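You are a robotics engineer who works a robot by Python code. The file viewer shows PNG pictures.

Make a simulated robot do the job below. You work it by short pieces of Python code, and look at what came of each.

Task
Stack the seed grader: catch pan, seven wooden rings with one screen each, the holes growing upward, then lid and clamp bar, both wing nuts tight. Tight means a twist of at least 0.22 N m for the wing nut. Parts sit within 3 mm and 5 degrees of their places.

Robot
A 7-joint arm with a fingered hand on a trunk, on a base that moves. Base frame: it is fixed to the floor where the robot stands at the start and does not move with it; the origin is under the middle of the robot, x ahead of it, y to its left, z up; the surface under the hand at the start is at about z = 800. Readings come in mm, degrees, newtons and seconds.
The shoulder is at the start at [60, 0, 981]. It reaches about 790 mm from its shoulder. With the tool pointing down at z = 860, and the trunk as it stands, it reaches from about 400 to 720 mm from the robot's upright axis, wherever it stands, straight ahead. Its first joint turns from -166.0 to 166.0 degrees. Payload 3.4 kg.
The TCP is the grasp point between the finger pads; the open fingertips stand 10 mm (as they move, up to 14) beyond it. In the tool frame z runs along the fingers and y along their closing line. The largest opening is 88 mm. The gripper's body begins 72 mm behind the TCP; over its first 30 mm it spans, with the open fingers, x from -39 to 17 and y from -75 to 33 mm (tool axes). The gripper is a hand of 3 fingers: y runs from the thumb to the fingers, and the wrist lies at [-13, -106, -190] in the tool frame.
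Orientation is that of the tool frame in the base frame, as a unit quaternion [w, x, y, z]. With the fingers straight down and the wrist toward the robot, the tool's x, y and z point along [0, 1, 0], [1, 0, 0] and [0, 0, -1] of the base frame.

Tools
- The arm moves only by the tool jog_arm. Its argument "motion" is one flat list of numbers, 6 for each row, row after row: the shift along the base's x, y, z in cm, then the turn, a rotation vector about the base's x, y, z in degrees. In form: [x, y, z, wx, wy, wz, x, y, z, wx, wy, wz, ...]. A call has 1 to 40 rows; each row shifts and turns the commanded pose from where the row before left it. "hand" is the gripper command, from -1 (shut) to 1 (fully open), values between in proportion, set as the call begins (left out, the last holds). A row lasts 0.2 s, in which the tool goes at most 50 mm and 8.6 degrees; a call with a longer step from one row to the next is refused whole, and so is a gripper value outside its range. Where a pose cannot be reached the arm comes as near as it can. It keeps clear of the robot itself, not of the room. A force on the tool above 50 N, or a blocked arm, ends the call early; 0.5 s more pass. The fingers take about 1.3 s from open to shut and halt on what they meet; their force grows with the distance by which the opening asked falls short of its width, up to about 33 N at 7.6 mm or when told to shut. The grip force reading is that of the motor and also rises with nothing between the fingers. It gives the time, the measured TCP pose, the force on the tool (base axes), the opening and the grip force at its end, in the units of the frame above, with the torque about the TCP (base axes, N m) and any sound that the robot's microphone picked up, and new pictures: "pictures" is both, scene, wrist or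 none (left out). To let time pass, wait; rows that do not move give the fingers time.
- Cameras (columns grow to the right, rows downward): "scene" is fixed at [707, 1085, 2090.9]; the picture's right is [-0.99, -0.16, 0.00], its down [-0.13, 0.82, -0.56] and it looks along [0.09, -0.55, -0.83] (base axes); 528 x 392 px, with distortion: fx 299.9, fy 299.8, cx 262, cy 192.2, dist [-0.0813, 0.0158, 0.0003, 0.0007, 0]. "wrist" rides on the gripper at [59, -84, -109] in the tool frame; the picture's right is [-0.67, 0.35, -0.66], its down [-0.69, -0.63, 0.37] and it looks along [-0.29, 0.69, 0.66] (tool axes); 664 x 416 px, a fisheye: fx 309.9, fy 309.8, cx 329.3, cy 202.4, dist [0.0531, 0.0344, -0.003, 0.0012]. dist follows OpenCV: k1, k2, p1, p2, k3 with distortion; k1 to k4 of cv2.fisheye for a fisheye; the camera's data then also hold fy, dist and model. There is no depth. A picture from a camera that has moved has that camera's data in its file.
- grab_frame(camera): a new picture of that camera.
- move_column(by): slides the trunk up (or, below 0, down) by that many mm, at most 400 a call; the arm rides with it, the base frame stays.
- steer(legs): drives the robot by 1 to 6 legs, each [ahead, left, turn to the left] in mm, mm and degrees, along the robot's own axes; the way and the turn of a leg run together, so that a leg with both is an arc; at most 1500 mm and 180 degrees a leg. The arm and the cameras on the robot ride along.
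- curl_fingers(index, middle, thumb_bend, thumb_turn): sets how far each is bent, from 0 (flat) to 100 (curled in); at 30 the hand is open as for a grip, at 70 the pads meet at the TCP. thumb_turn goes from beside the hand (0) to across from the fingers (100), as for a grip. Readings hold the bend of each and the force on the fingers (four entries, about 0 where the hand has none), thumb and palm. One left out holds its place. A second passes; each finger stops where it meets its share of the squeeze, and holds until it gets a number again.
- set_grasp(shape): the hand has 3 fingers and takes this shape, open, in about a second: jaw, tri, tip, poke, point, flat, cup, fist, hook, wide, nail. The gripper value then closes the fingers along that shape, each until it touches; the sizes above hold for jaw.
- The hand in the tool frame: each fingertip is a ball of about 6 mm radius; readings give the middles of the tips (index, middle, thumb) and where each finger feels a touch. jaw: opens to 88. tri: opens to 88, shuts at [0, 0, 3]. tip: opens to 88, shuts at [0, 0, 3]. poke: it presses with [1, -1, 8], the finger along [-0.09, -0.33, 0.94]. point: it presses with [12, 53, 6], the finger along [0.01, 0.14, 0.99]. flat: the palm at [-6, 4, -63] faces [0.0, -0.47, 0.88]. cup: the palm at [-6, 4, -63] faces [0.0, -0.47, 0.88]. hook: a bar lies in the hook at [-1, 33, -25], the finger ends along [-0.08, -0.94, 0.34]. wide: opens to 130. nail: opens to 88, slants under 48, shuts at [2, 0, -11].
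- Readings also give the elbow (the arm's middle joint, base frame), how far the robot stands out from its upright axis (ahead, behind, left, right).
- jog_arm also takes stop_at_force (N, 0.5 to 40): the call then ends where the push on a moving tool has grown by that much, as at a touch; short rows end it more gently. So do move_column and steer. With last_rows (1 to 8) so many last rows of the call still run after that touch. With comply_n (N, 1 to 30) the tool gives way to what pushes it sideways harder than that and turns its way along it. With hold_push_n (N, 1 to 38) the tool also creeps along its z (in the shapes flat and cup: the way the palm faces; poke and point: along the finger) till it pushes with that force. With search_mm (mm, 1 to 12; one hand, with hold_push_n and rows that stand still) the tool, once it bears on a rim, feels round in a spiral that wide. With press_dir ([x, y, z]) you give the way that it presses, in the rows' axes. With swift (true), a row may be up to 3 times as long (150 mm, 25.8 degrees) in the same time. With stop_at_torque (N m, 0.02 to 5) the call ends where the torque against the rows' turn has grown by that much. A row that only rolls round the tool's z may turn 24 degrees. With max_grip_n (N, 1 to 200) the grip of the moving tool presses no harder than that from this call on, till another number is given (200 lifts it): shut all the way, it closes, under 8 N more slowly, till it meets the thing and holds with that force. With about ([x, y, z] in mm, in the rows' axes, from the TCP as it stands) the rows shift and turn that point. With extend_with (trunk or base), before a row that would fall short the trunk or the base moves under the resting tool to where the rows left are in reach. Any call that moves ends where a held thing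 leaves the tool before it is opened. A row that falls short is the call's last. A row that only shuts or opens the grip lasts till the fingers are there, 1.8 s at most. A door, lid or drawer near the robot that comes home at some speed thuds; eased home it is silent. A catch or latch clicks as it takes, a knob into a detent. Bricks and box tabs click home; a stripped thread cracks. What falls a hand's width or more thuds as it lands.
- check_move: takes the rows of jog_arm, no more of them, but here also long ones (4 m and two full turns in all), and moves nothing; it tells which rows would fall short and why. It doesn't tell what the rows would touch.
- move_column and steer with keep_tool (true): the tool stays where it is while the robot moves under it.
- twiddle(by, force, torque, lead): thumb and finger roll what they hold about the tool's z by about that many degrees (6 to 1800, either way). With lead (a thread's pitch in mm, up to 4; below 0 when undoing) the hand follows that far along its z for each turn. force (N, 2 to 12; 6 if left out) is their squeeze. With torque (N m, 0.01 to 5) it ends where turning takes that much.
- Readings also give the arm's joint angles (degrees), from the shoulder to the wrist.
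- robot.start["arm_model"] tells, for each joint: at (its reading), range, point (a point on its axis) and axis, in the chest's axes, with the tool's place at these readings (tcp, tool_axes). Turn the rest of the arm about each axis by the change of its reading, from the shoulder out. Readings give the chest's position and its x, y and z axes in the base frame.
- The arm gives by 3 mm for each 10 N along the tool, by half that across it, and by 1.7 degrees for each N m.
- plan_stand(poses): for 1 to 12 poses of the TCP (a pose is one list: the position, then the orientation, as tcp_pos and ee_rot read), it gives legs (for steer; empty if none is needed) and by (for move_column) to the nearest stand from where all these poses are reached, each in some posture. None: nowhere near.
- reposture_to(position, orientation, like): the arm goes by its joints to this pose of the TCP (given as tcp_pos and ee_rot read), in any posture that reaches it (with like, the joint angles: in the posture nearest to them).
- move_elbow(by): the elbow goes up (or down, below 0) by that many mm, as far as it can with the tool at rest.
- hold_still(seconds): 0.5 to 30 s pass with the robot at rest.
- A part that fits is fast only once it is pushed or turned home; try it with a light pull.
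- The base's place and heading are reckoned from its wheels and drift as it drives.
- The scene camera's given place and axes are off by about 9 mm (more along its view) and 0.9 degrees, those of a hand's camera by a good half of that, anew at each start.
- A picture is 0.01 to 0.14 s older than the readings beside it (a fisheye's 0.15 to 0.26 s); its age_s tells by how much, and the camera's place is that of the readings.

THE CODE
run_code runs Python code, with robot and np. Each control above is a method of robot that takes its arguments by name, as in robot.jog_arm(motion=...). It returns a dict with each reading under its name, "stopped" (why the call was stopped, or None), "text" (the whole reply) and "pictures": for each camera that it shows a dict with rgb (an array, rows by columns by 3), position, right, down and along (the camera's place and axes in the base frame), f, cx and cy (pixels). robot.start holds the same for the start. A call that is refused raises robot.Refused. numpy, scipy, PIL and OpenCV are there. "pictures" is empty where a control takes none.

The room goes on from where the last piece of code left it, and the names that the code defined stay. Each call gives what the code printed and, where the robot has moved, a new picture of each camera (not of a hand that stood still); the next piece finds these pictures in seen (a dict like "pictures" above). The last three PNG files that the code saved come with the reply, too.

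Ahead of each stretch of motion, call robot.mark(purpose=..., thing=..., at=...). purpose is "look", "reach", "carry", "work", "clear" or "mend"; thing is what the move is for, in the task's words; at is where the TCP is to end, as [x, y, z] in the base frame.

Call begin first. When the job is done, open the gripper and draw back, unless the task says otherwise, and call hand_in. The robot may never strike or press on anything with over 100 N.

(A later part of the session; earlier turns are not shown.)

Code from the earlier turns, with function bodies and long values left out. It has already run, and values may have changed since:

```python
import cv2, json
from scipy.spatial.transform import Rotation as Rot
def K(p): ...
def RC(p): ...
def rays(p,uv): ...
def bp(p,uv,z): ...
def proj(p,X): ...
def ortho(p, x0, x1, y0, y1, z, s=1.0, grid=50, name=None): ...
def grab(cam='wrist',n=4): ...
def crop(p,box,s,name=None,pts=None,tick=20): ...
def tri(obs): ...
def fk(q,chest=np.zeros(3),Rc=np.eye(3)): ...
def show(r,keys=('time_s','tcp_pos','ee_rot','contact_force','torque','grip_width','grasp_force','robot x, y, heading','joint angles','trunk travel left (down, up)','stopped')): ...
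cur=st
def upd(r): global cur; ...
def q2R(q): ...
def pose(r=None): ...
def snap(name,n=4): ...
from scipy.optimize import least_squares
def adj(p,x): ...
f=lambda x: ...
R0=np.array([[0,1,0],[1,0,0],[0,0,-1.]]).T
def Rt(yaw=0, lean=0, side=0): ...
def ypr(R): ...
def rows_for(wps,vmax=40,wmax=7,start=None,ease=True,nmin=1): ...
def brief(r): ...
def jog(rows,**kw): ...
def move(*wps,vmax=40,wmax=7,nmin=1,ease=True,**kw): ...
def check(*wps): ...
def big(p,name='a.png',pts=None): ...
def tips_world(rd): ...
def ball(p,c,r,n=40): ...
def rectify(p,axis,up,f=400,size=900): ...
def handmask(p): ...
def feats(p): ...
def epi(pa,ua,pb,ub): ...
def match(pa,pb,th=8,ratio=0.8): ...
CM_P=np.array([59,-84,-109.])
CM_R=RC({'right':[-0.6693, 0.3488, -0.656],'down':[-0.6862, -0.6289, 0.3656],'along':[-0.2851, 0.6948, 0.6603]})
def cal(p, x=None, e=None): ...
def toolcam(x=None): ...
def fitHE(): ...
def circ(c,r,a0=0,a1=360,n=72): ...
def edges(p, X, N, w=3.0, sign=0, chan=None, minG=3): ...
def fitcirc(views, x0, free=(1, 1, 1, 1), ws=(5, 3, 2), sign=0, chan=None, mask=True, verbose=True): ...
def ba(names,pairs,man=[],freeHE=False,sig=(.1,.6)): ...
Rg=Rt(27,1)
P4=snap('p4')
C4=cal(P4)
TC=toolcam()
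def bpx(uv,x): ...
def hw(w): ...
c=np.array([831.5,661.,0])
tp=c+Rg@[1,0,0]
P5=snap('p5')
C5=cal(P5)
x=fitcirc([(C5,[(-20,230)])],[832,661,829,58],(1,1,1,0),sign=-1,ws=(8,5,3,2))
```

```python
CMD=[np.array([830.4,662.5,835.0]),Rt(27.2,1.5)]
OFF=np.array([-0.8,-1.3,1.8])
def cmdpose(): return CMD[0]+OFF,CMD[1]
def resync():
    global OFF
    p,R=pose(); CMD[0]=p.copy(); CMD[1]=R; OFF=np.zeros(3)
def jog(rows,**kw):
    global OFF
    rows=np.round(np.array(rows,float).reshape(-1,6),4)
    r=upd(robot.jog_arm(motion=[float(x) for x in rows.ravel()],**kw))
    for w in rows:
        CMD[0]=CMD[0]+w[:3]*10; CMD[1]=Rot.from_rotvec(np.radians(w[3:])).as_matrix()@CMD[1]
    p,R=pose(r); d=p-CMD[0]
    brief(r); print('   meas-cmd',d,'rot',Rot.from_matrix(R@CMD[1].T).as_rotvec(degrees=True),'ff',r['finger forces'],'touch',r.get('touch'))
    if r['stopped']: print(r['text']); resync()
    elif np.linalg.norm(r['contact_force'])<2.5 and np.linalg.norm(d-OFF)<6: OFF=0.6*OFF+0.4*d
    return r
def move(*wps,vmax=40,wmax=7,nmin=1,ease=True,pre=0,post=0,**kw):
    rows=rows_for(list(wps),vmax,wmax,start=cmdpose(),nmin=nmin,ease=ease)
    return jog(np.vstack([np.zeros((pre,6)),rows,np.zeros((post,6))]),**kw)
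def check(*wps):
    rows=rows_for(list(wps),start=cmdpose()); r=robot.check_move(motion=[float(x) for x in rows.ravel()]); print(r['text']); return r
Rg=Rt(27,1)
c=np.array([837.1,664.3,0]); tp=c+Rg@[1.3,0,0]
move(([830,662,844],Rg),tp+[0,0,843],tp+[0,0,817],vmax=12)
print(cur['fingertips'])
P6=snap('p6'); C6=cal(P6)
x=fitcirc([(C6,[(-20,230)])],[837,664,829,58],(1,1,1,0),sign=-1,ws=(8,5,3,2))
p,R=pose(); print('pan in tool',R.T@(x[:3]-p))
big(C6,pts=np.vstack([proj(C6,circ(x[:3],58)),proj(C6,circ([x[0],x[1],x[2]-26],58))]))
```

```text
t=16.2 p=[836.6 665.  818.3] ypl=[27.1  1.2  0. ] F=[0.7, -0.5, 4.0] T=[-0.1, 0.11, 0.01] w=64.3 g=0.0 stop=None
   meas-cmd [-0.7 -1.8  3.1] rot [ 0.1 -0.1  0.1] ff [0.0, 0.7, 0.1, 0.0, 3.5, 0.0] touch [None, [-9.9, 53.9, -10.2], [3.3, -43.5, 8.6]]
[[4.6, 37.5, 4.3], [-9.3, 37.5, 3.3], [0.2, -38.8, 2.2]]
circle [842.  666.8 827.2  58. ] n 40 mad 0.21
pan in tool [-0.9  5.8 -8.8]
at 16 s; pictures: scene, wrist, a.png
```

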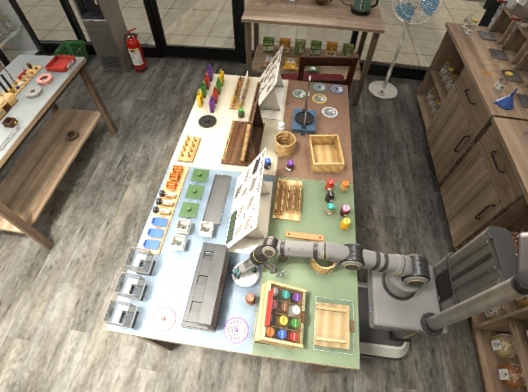

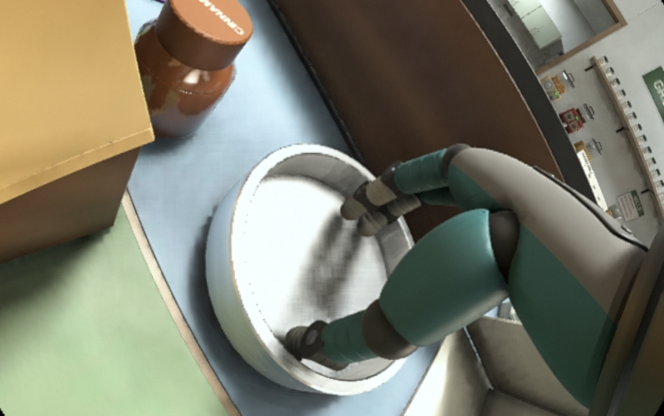

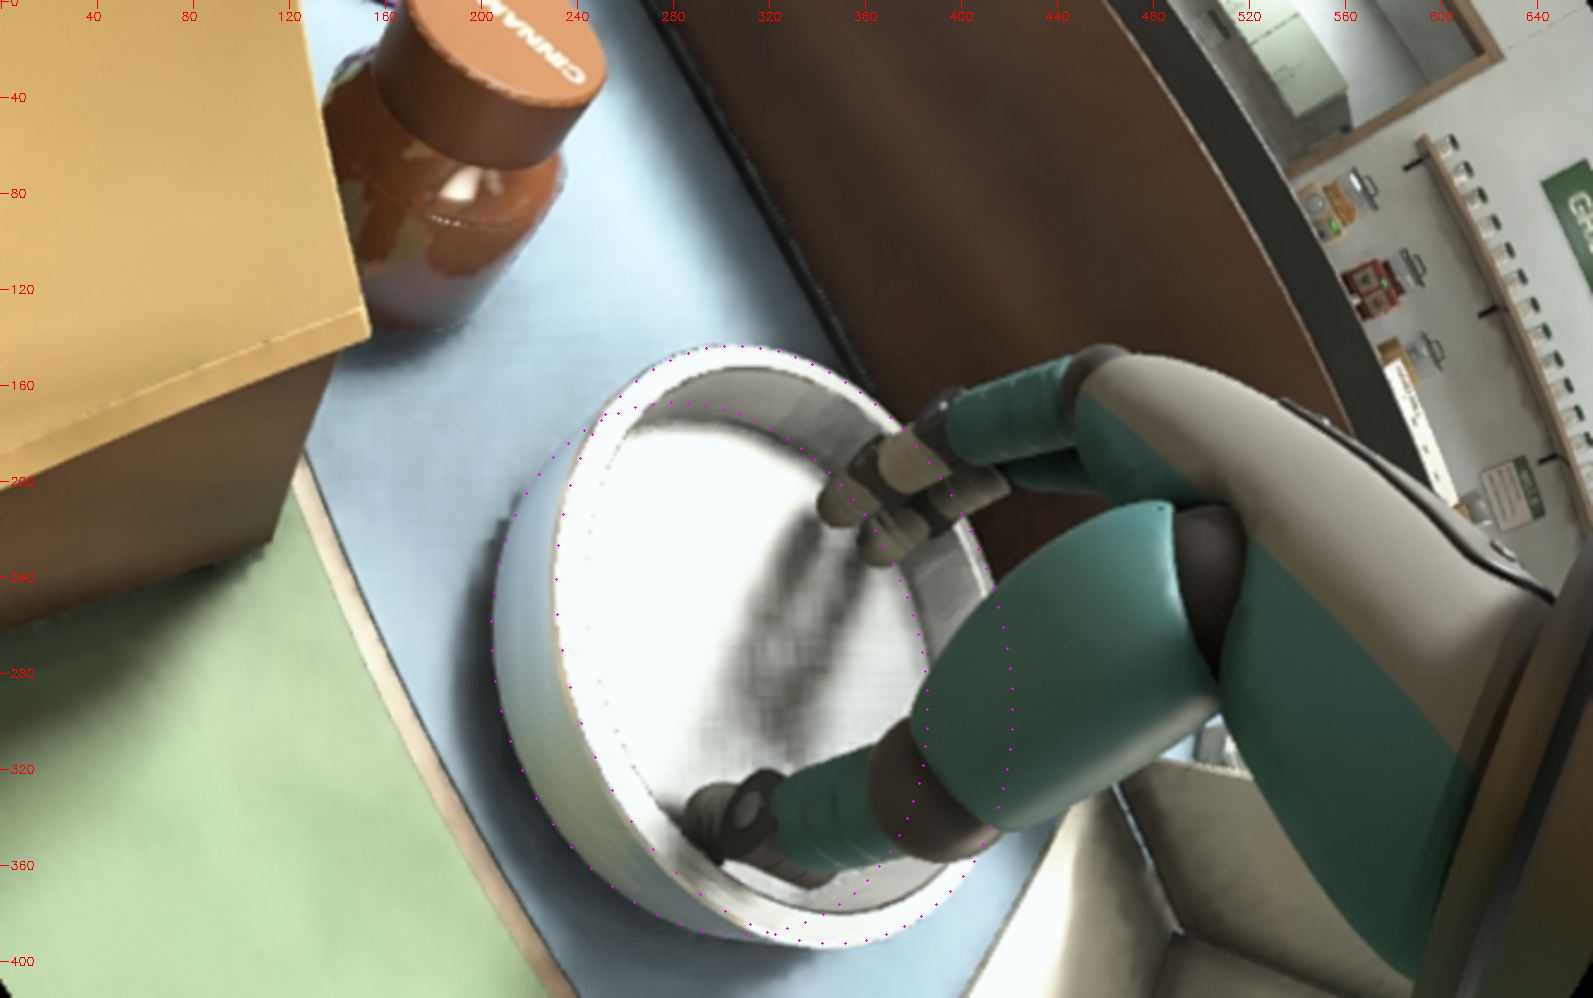

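```python
robot.mark(purpose='mend',thing='catch pan',at=[793,642,821])
Rg=Rt(22,0)
c=np.array([842,666.5,0]); tp=c+Rg@[1,-55.5,0]
move([836,665,846],(tp+[0,0,846],Rg),vmax=25,hand=hw(24))
print(cur['fingertips'])
P7=snap('p7'); C7=cal(P7)
x=fitcirc([(C7,[(-20,230)])],[842,666.5,829,58],(1,1,1,0),sign=-1,ws=(8,5,3,2))
xi=fitcirc([(C7,[(-20,90)])],[x[0],x[1],x[2],53],(0,0,0,1),sign=1,ws=(3,2))
xf=fitcirc([(C7,[(0,70)])],[x[0],x[1],x[2]-22,xi[3]],(0,0,1,0),sign=-1,ws=(8,5,3))
xb=fitcirc([(C7,[(130,210)])],[x[0],x[1],x[2]-26,58],(0,0,1,0),sign=0,ws=(4,3))
big(C7,pts=np.vstack([proj(C7,circ(x[:3],58)),proj(C7,circ(xf[:3],xf[3],0,90,20))]))
```

```text
t=17.9 p=[791.7 645.6 848.4] ypl=[22.2  0.3  0.2] F=[-0.3, 0.8, -0.4] T=[-0.02, 0.01, 0.01] w=20.9 g=0.0 stop=None
   meas-cmd [ 0.7 -2.3  4.2] rot [ 0.3 -0.2  0.2] ff [0.1, 0.0, 0.0, 0.0, 0.1, 0.0] touch None
[[4.9, 16.6, 3.3], [-9.2, 16.4, 3.1], [0.1, -16.2, 1.3]]
circle [841.1 666.1 828.4  58. ] n 56 mad 0.25
circle [841.1 666.1 828.4  53.2] n 16 mad 0.09
circle [841.1 666.1 803.3  53.2] n 12 mad 0.46
circle [841.1 666.1 803.8  58. ] n 25 mad 0.11
at 18 s; pictures: scene, wrist, a.png
```

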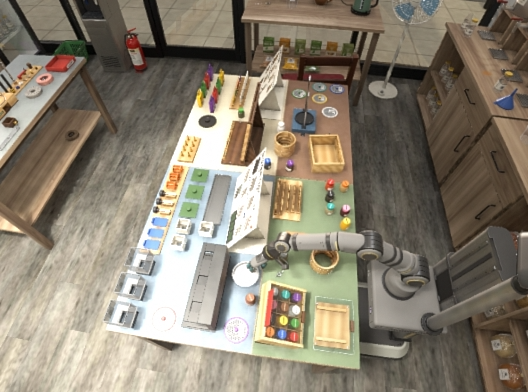

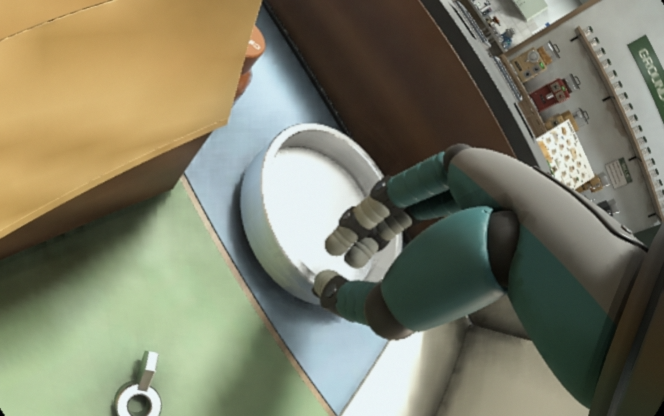

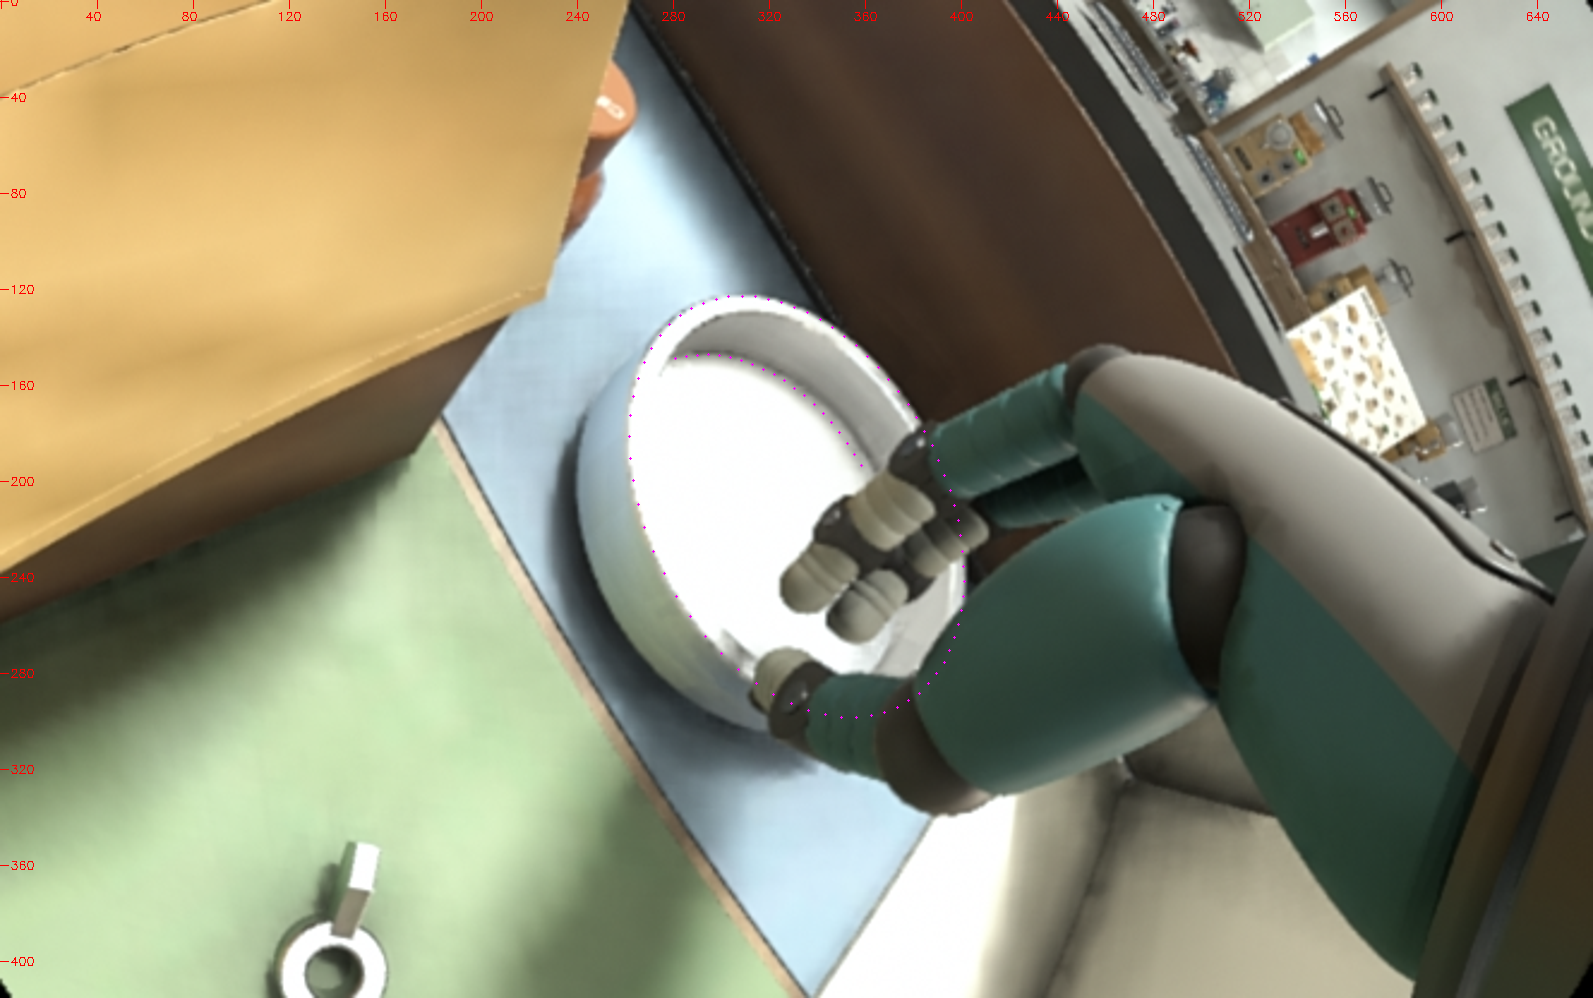

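```python
def campose(p):
    # tool pose implied by a picture's camera data
    R=RC(p)@CM_R.T; return np.array(p['position'])-R@CM_P,R
def rel(d,R=None,**kw):
    p,Rc=cmdpose(); return move((p+np.array(d,float),Rc if R is None else R),**kw)
p,R=campose(P7); print(p,ypr(R))
tp=np.array([841.1,666.1,819.5])+R@[1,-55.3,0]
d=tp-p; print(d)
rel(d,vmax=14)
jog([[0]*6],hand=-1); print(cur['fingertips'],cur['contact_force'])
robot.mark(purpose='carry',thing='catch pan',at=[612,-377,850])
rel([0,0,40],vmax=15)
print(cur['fingertips'])
P8=snap('p8'); big(cal(P8))
```

```text
[790.6 643.8 847.5] [22.1  0.1  0.2]
[ -1.1   2.4 -28.1]
t=19.1 p=[788.8 648.9 819.2] ypl=[22.2  0.3  0.2] F=[1.8, -0.6, 1.9] T=[0.02, -0.05, -0.02] w=23.4 g=0.1 stop=None
   meas-cmd [-1.  -1.5  3.1] rot [ 0.3 -0.2  0.2] ff [1.8, 0.0, 0.0, 0.0, 0.0, 0.1] touch [[8.2, 19.7, 10.3], None, None]
t=20.9 p=[788.6 648.9 818.7] ypl=[22.   0.2  0.1] F=[-0.1, -0.2, 0.9] T=[0.08, -0.04, -0.02] w=0.0 g=33.2 stop=None
   meas-cmd [-1.2 -1.5  2.6] rot [ 0.2 -0.1  0. ] ff [26.0, 8.2, 0.0, 0.1, 30.6, 0.1] touch [[5.2, 3.3, 3.7], [-9.0, 1.2, 1.5], [1.3, -4.0, 2.4]]
[[5.6, 4.8, 2.6], [-8.4, 4.5, 2.2], [1.0, -6.5, 0.8]] [-0.1, -0.2, 0.9]
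t=22.4 p=[789.2 649.6 856.2] ypl=[22.  -0.   0.3] F=[0.6, 0.3, -1.5] T=[-0.01, 0.06, -0.01] w=0.0 g=32.7 stop=None
   meas-cmd [-0.6 -0.8  0.1] rot [0.2 0.1 0. ] ff [23.2, 11.9, 0.0, 0.0, 33.7, 0.0] touch [[5.3, 2.9, 3.4], [-10.3, 1.8, 1.6], [0.5, -3.3, 2.3]]
[[5.2, 5.7, 4.2], [-10.8, 4.8, 3.1], [-0.8, -5.8, 1.3]]
at 22 s; pictures: scene, wrist, a.png
```

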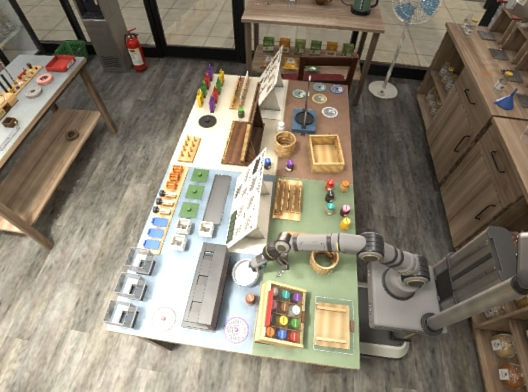

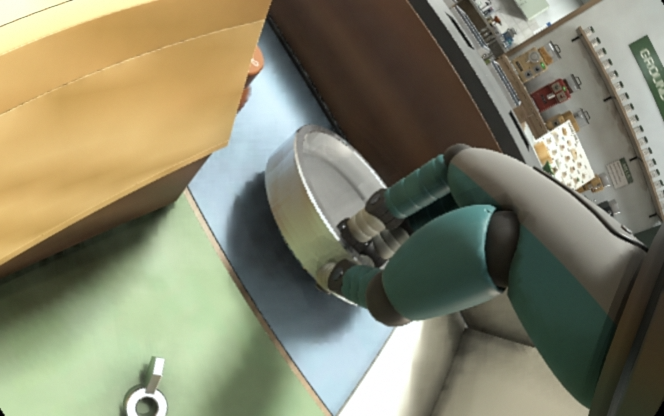

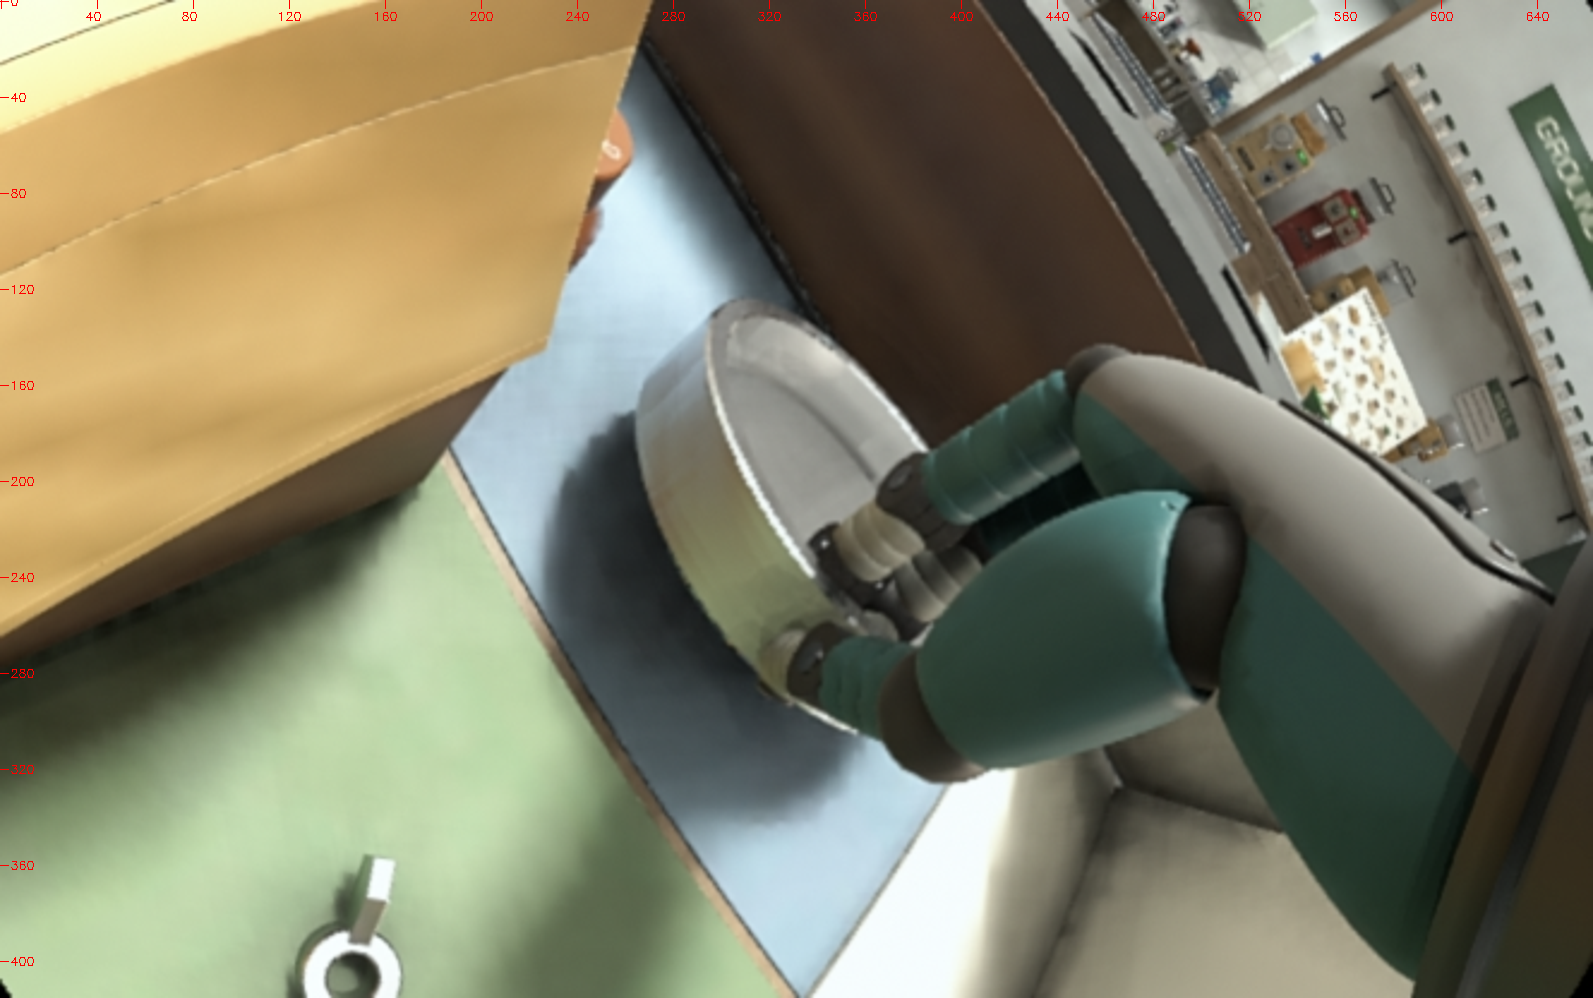

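```python
def intool(p):
    q=toolcam(); q['rgb']=p['rgb']; return q
# 'level tool frame' L: x=tool y (forward), y=tool x (left), z=up
def lcam(p):
    q=intool(p); q['position']=R0@q['position']
    for k in ('right','down','along'): q[k]=R0@q[k]
    return q
def tiltR(x): return Rot.from_rotvec(np.radians([x[3],x[4],0])).as_matrix()
def ringpts(x,r,dz,a0=0,a1=360,n=72):
    return circ([0,0,dz],r,a0,a1,n)@tiltR(x).T+x[:3]
def inpoly(q,polys):
    m=np.zeros(len(q),bool)
    for P in polys: m|=np.array([cv2.pointPolygonTest(np.array(P,np.float32),(float(a),float(b)),False)>=0 for a,b in q],bool)
    return m
HM_SHUT=[[(305,275),(318,255),(333,215),(362,185),(385,180),(440,148),(470,138),(560,180),(645,235),(664,205),(664,416),(590,416),(505,305),(420,328),(385,332),(360,312),(320,300)]]
def fitring(p,x0,curves,free=(1,1,1,1,1),ws=(6,4,2.5,2),excl=HM_SHUT,prior=None,verbose=True,name=None,box=None,s=5):
    # x=(cx,cy,cz,rx,ry); curves: (r,dz,a0,a1,sign[,chan])
    x=np.array(x0,float); fr=np.array(free,bool)
    for w in ws:
        E=[]
        for cv in curves:
            r,dz,a0,a1,sg=cv[:5]; ch=cv[5] if len(cv)>5 else None
            n=max(6,int(abs(a1-a0)/2.5)); X=ringpts(x,r,dz,a0,a1,n); N=(X-(x[:3]+tiltR(x)@[0,0,dz]))/r
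            q,ok=edges(p,X,N,w,sg,ch); an=np.linspace(a0,a1,n)[ok]
            if len(q):
                k=~inpoly(q,excl); q=q[k]; an=an[k]
            E.append((q,r,dz))
        def f(y):
            z=x.copy(); z[fr]=y; Rz=tiltR(z); out=[]
            for q,r,dz in E:
                if not len(q): continue
                d=rays(p,q)@Rz; o=Rz.T@(np.array(p['position'])-z[:3])
                B=o+d*((dz-o[2])/d[:,2])[:,None]; a=np.arctan2(B[:,1],B[:,0])
                for _ in range(2):
                    C=np.c_[r*np.cos(a),r*np.sin(a),0*a+dz]@Rz.T+z[:3]; C2=np.c_[r*np.cos(a+.005),r*np.sin(a+.005),0*a+dz]@Rz.T+z[:3]
                    u=proj(p,C); t=proj(p,C2)-u; tn=np.linalg.norm(t,axis=1); t/=tn[:,None]
                    a=a+np.clip(((q-u)*t).sum(1)/tn*.005,-.1,.1)
                out.append((q-u)[:,0]*t[:,1]-(q-u)[:,1]*t[:,0])
            if prior is not None: out.append(((z-prior[0])/prior[1]*.5)[fr])
            return np.concatenate(out)
        so=least_squares(f,x[fr],loss='cauchy',f_scale=.5); x[fr]=so.x
    if verbose: print('ring',np.round(x,1),'n',[len(e[0]) for e in E],'mad',np.round(np.median(np.abs(so.fun)),2))
    if name:
        pts=np.vstack([proj(p,ringpts(x,c[0],c[1],c[2],c[3],int(abs(c[3]-c[2])/4)+2)) for c in curves])
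        if box is None: box=(max(0,int(pts[:,0].min())-30),max(0,int(pts[:,1].min())-25),min(664,int(pts[:,0].max())+40),min(416,int(pts[:,1].max())+35))
        crop(p,box,s,name,pts)
    return x
L8=lcam(P8)
def fitpts(p,x0,obs):
    def f(z):
        out=[]
        for q,r,dz in obs:
            U=proj(p,ringpts(z,r,dz,0,360,1441)); out+= [np.linalg.norm(U-np.array(a),axis=1).min() for a in q]
        return np.r_[out,(z-x0)/[20,20,20,30,30]]
    return least_squares(f,np.array(x0,float),diff_step=1e-3).x
x=fitpts(L8,np.array([56,-1,-5,1,14.]),[([(294,150),(310,124),(340,138),(370,165),(305,190),(325,228)],58,0),([(265,180),(280,230),(305,268),(350,303)],58,-24.6)]); print(x)
PANL=fitring(L8,x,[(58,0,0,180,0),(58,-24.6,90,230,0)],ws=(3,2,1.5),name='a.png')
```

```text
[ 61.5  -5.1 -10.8  -0.   15.9]
ring [ 64.5  -4.4 -13.1   0.3  16. ] n [58, 33] mad 0.21
at 22 s; pictures: a.png
```

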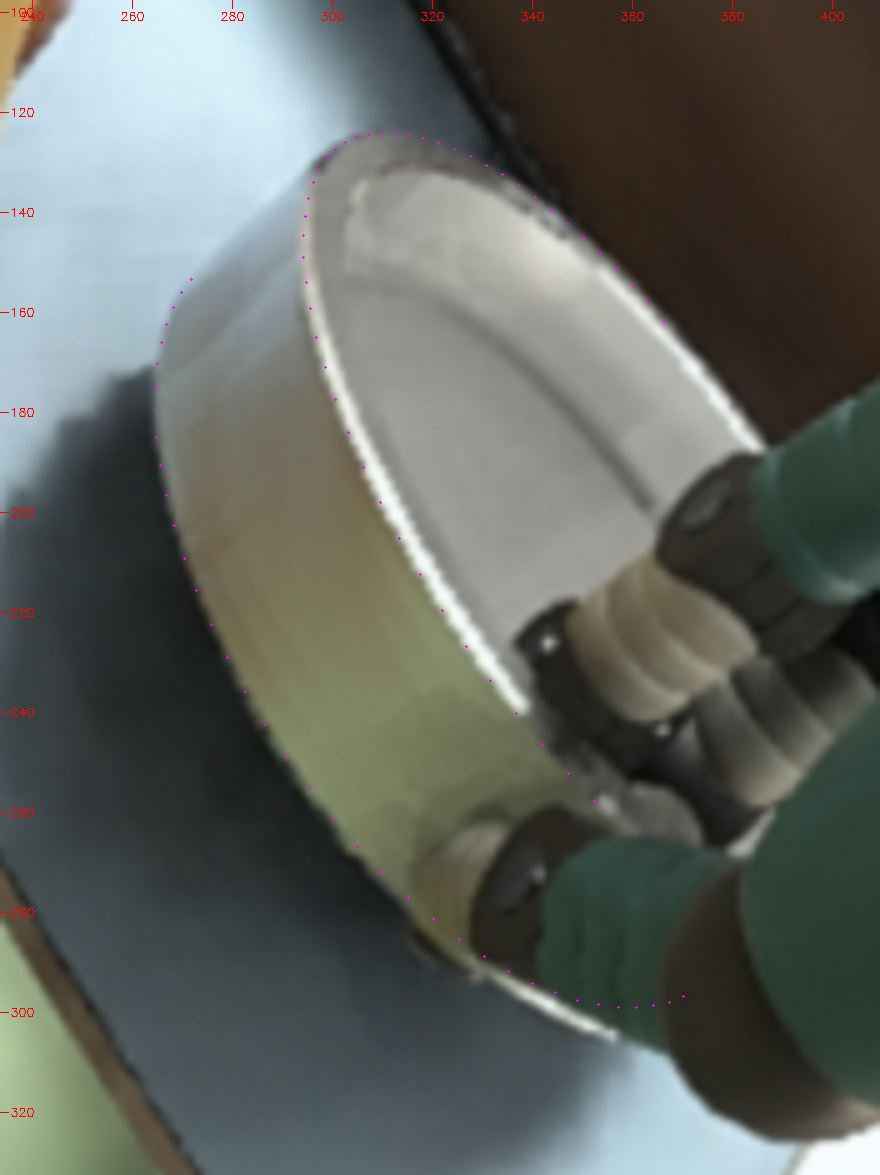

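```python
HM8=[[(312,278),(318,260),(338,243),(333,215),(362,185),(385,180),(440,148),(470,138),(560,180),(645,235),(664,205),(664,416),(590,416),(505,305),(420,328),(385,332),(358,310),(360,302),(333,291),(330,297)]]
for x0 in ([56,-1,-6,0,16.],[58,-2,-8,0,16.]):
    x=fitring(L8,x0,[(58,0,0,175,0),(58,-24.6,90,232,0)],ws=(3,2,1.5),excl=HM8,name='a.png')
    print('grip point',x[:3]+tiltR(x)@[-55.5,0,-12])
def f(z):
    return z
x=fitring(L8,[56,-1,-6,0,16.],[(58,0,0,175,0),(58,-24.6,90,232,0)],ws=(3,2,1.5),excl=HM8,free=(0,1,1,1,1),name='b.png')
```

```text
ring [ 60.8  -3.3 -15.8   2.2  11.9] n [45, 18] mad 0.3
grip point [  4.   -3.  -16.1]
ring [ 63.   -4.4 -11.8   0.2  16.2] n [59, 41] mad 0.3
grip point [ 6.4 -4.4 -7.8]
ring [56.   0.1 -4.7 -3.2 17.7] n [43, 14] mad 0.5
at 22 s; pictures: a.png, b.png
```

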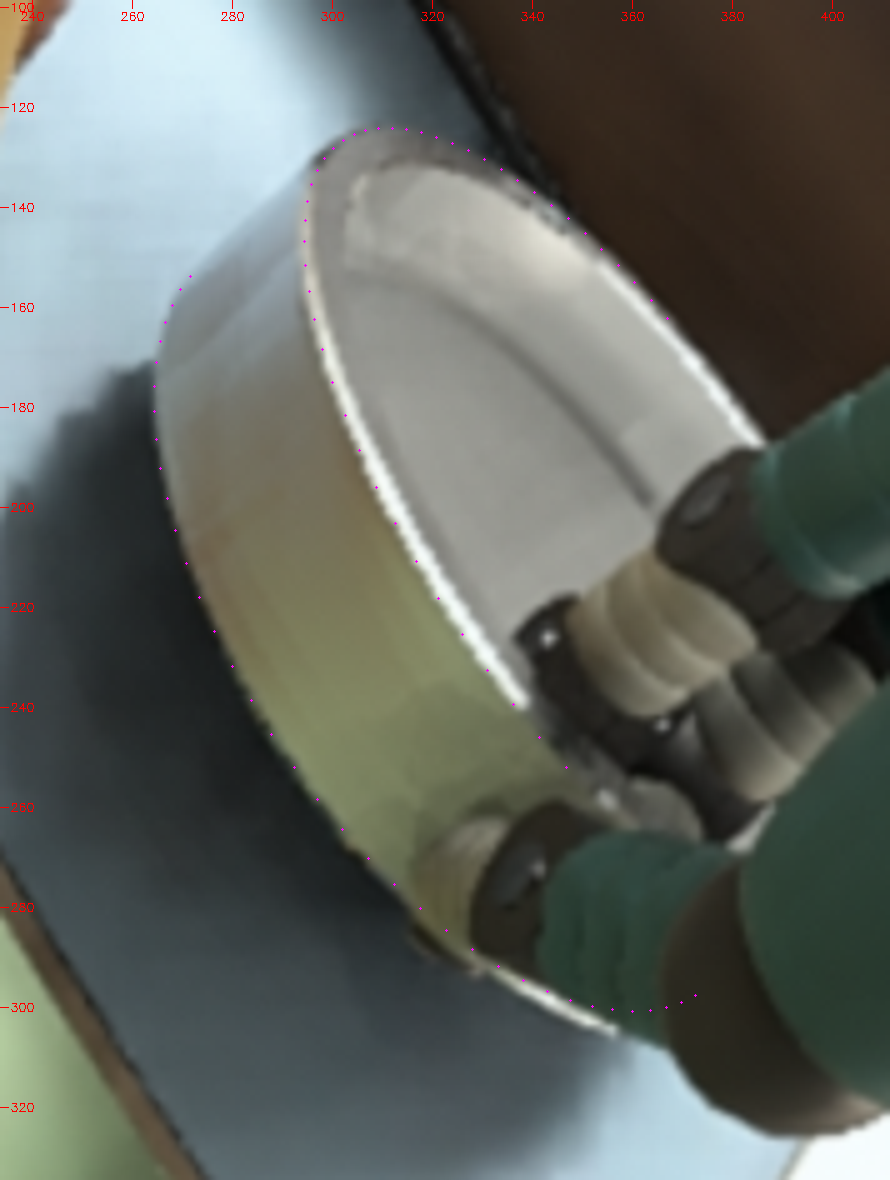

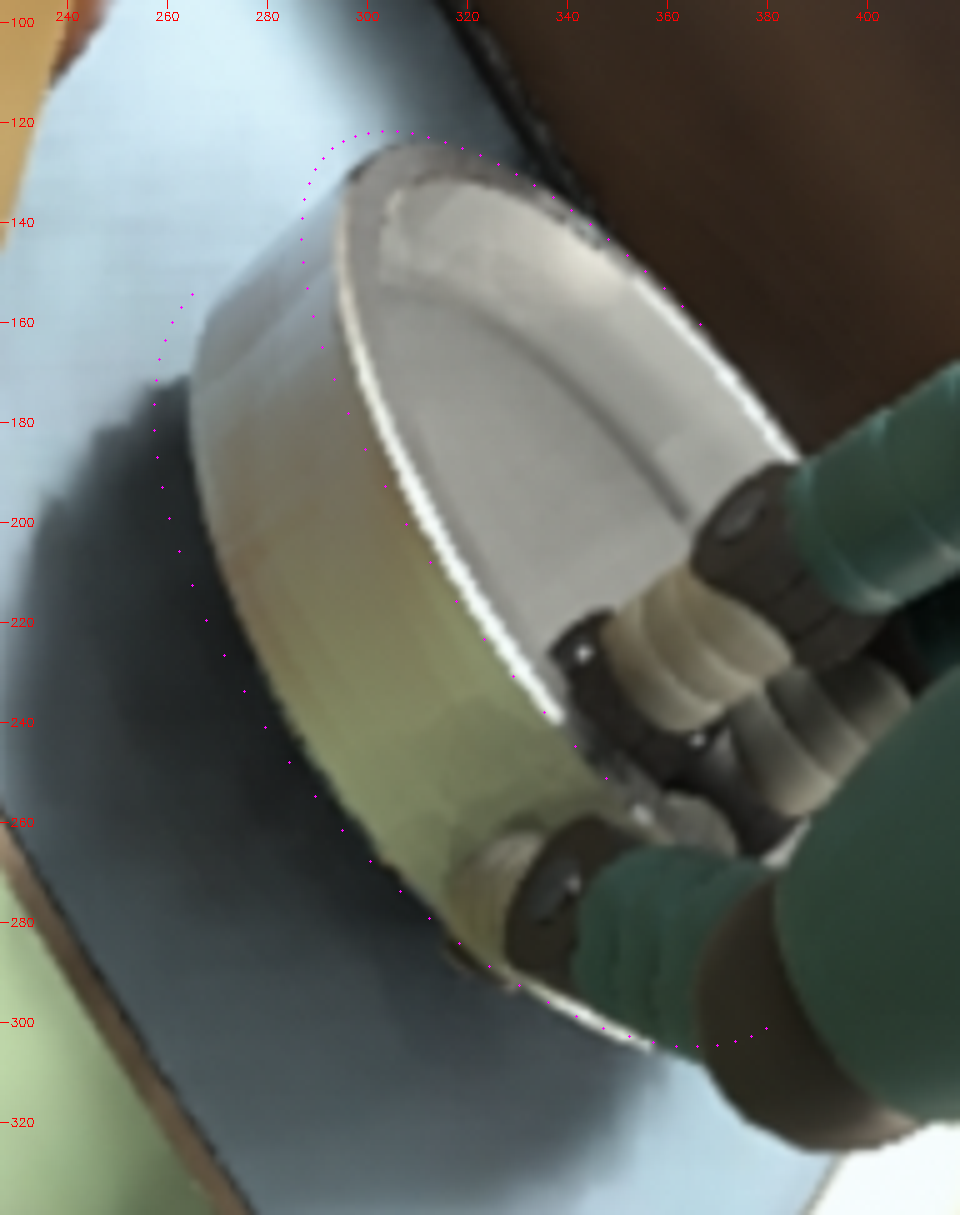

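```python
def ringres(p,z,q,r,dz):
    Rz=tiltR(z); d=rays(p,q)@Rz; o=Rz.T@(np.array(p['position'])-z[:3])
    B=o+d*((dz-o[2])/d[:,2])[:,None]; a=np.arctan2(B[:,1],B[:,0])
    for _ in range(3):
        C=np.c_[r*np.cos(a),r*np.sin(a),0*a+dz]@Rz.T+z[:3]; C2=np.c_[r*np.cos(a+.005),r*np.sin(a+.005),0*a+dz]@Rz.T+z[:3]
        u=proj(p,C); t=proj(p,C2)-u; tn=np.linalg.norm(t,axis=1); t/=tn[:,None]
        a=a+np.clip(((q-u)*t).sum(1)/tn*.005,-.1,.1)
    return (q-u)[:,0]*t[:,1]-(q-u)[:,1]*t[:,0]
x0=np.array([63,-4.4,-11.8,0.2,16.2])
def getE(p,x,r,dz,a0,a1,w=2.5,sg=0,ch=None,excl=HM8):
    n=max(6,int(abs(a1-a0)/2.5)); X=ringpts(x,r,dz,a0,a1,n); N=(X-(x[:3]+tiltR(x)@[0,0,dz]))/r
    q,ok=edges(p,X,N,w,sg,ch); return q[~inpoly(q,excl)] if len(q) else q
qt=np.vstack([getE(L8,x0,58,0,-5,70,3,-1),getE(L8,x0,58,0,100,165,3,-1)]); qb=getE(L8,x0,58,-24.6,100,185,3,0)
qb2=np.array([(338,297.5),(345,301.3),(352,304)])
for wt in (0.01,1,5):
    def f(y):
        z=y[:5]; g=z[:3]+tiltR(z)@[-55.5,0,-10]
        return np.r_[ringres(L8,z,qt,58,0),ringres(L8,z,qb,58,y[5]),ringres(L8,z,qb2,58,y[5]),wt*(g[0]+0.2)]
    s=least_squares(f,np.r_[x0,-24.6],loss='soft_l1'); z=s.x
    print(z,z[:3]+tiltR(z)@[-55.5,0,-10],np.abs(s.fun).mean(),s.fun[-4:])
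crop(L8,(240,100,420,330),5,'a.png',np.vstack([proj(L8,ringpts(z,58,0,n=120)),proj(L8,ringpts(z,58,z[5],80,260,60))]));
```

```text
[ 56.3  -3.4  -6.2  -0.1  17.2 -22.6] [ 0.3 -3.4  0.6] 0.23118994899329945 [-0.1 -0.1  0.2  0. ]
[ 56.   -3.4  -6.   -0.2  17.2 -22.5] [ 0.  -3.4  0.9] 0.23264088561595536 [0.  0.1 0.3 0.2]
[ 55.8  -3.3  -5.8  -0.2  17.3 -22.5] [-0.2 -3.3  1.1] 0.23234307082636188 [0.1 0.1 0.4 0.1]
at 22 s; pictures: a.png
```

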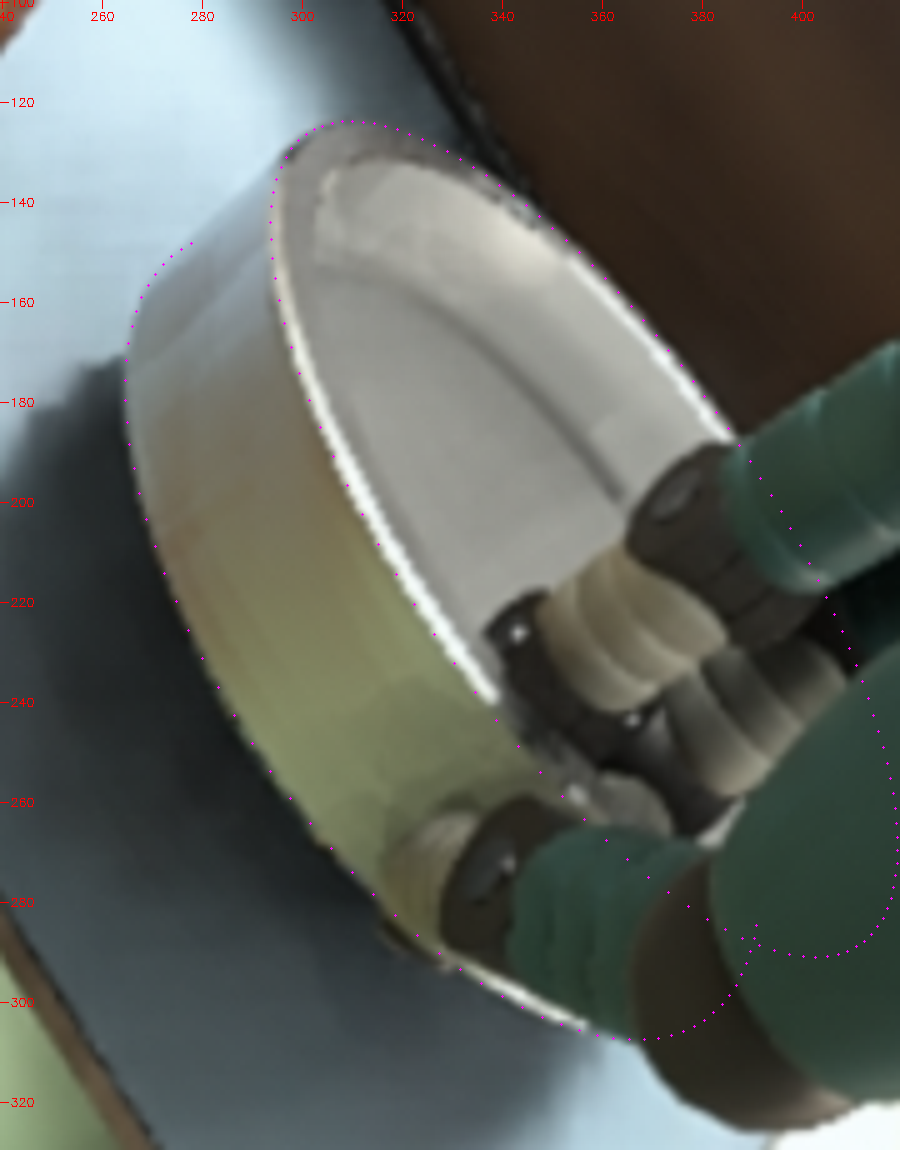

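```python
PANL=z[:5].copy()
wp=[([770,640,905],Rt(20,6)),([680,610,975],Rt(10,13)),([515,600,1030],Rt(0.8,17))]
r=check(*wp)
if 'every row' in r['text']:
    move(*wp,vmax=42)
    P9=snap('p9'); big(cal(P9))
```

```text
every row is in reach
fingertips at the last pose, as now bent (base frame): [[522.0, 605.0, 1027.0], [521.0, 589.0, 1028.0], [510.0, 600.0, 1027.0]]
t=26.1 p=[ 516.2  602.8 1029.7] ypl=[ 1.2 17.  -0.1] F=[-0.3, -0.8, -1.6] T=[-0.02, 0.13, 0.01] w=0.0 g=32.9 stop=None
   meas-cmd [0.6 1.5 1.4] rot [-0.1  0.   0.4] ff [22.2, 12.8, 0.0, 0.0, 34.9, 0.0] touch [[4.9, 2.5, 2.8], [-9.5, 4.4, 1.9], [-0.8, -3.7, 2.9]]
at 26 s; pictures: scene, wrist, a.png
```

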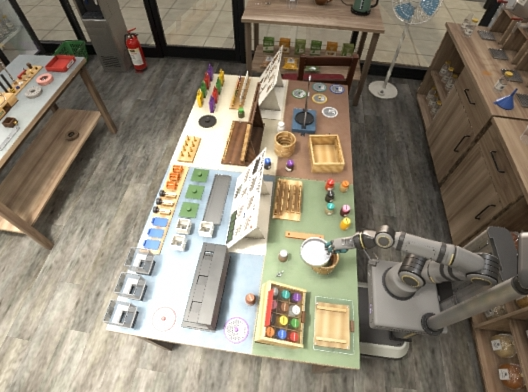

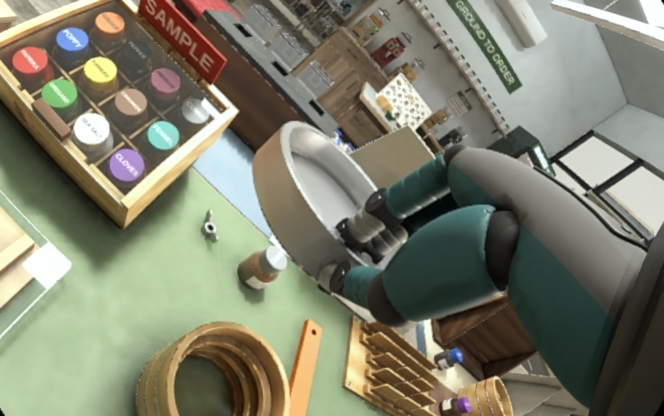

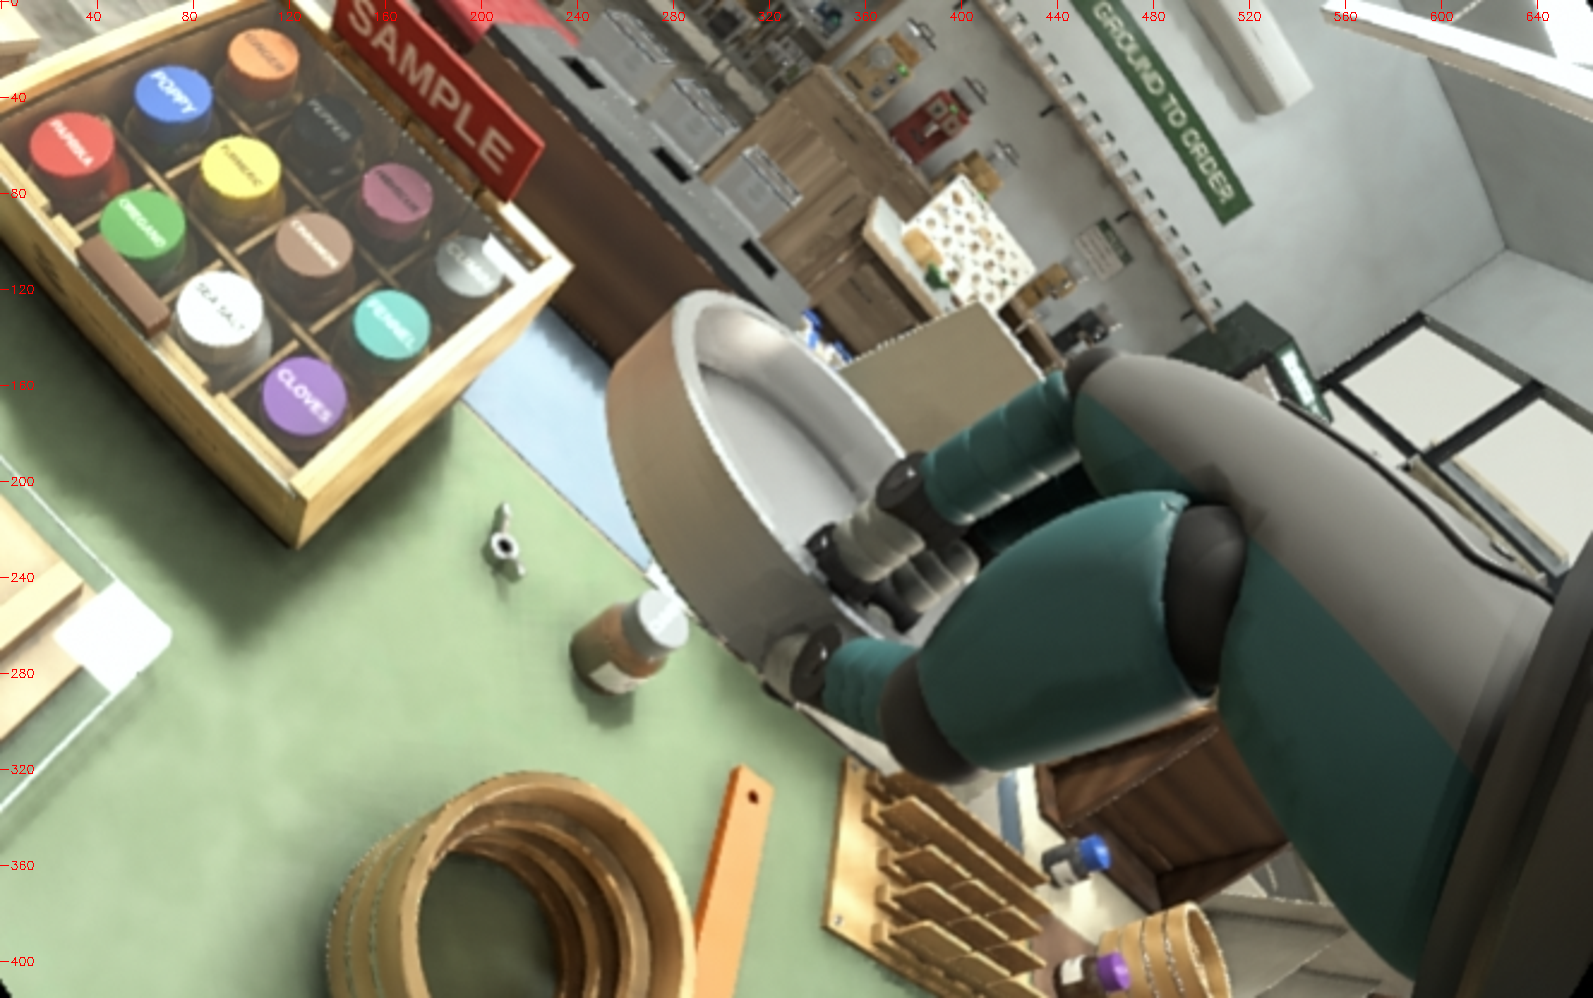

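```python
print(cur['joint angles'],cur['elbow'],cur['stands out'],cur['robot x, y, heading'])
def drive(*targets,**kw):
    x,y,h=cur['robot x, y, heading']; legs=[]
    for tx,ty,th in targets:
        c,s=np.cos(np.radians(h)),np.sin(np.radians(h)); dx,dy=tx-x,ty-y
        a,l=c*dx+s*dy,-s*dx+c*dy; dh=(th-h+180)%360-180
        if abs(dh)>1e-3:
            t=np.radians(dh); M=np.array([[np.sin(t),-(1-np.cos(t))],[1-np.cos(t),np.sin(t)]])/t
            a,l=np.linalg.solve(M,[a,l])
        legs.append([round(float(a),1),round(float(l),1),round(float(dh),2)]); x,y,h=tx,ty,th
    print(legs)
    r=upd(robot.steer(legs=legs,**kw)); brief(r); print('   base',r['robot x, y, heading'],r['stands out'],r['joint angles']); resync()
    if r['stopped']: print(r['text'])
    return r
drive((125,-372,0.8))
P10=snap('p10'); big(cal(P10))
ortho(cal(P10),350,950,-800,100,800,1.6,50,'b.png');
```

```text
[27.0, -37.2, 14.0, 137.8, 38.8, 29.5, -37.6] [58.0, 671.9, 1207.7] [434.0, 259.0, 277.0, 277.0] [115.7, 602.8, 0.8]
[[-4.3, -974.8, 0.0]]
t=31.2 p=[ 536.9 -356.4 1030. ] ypl=[ 3.4 16.9 -0.2] F=[-0.3, 0.0, -2.3] T=[0.03, 0.07, -0.02] w=0.0 g=33.4 stop=None
   base [137.0, -369.4, 2.9] [434.0, 259.0, 276.0, 276.0] [27.0, -37.1, 14.0, 137.8, 38.8, 29.5, -37.7]
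at 31 s; pictures: scene, wrist, a.png, b.png
```

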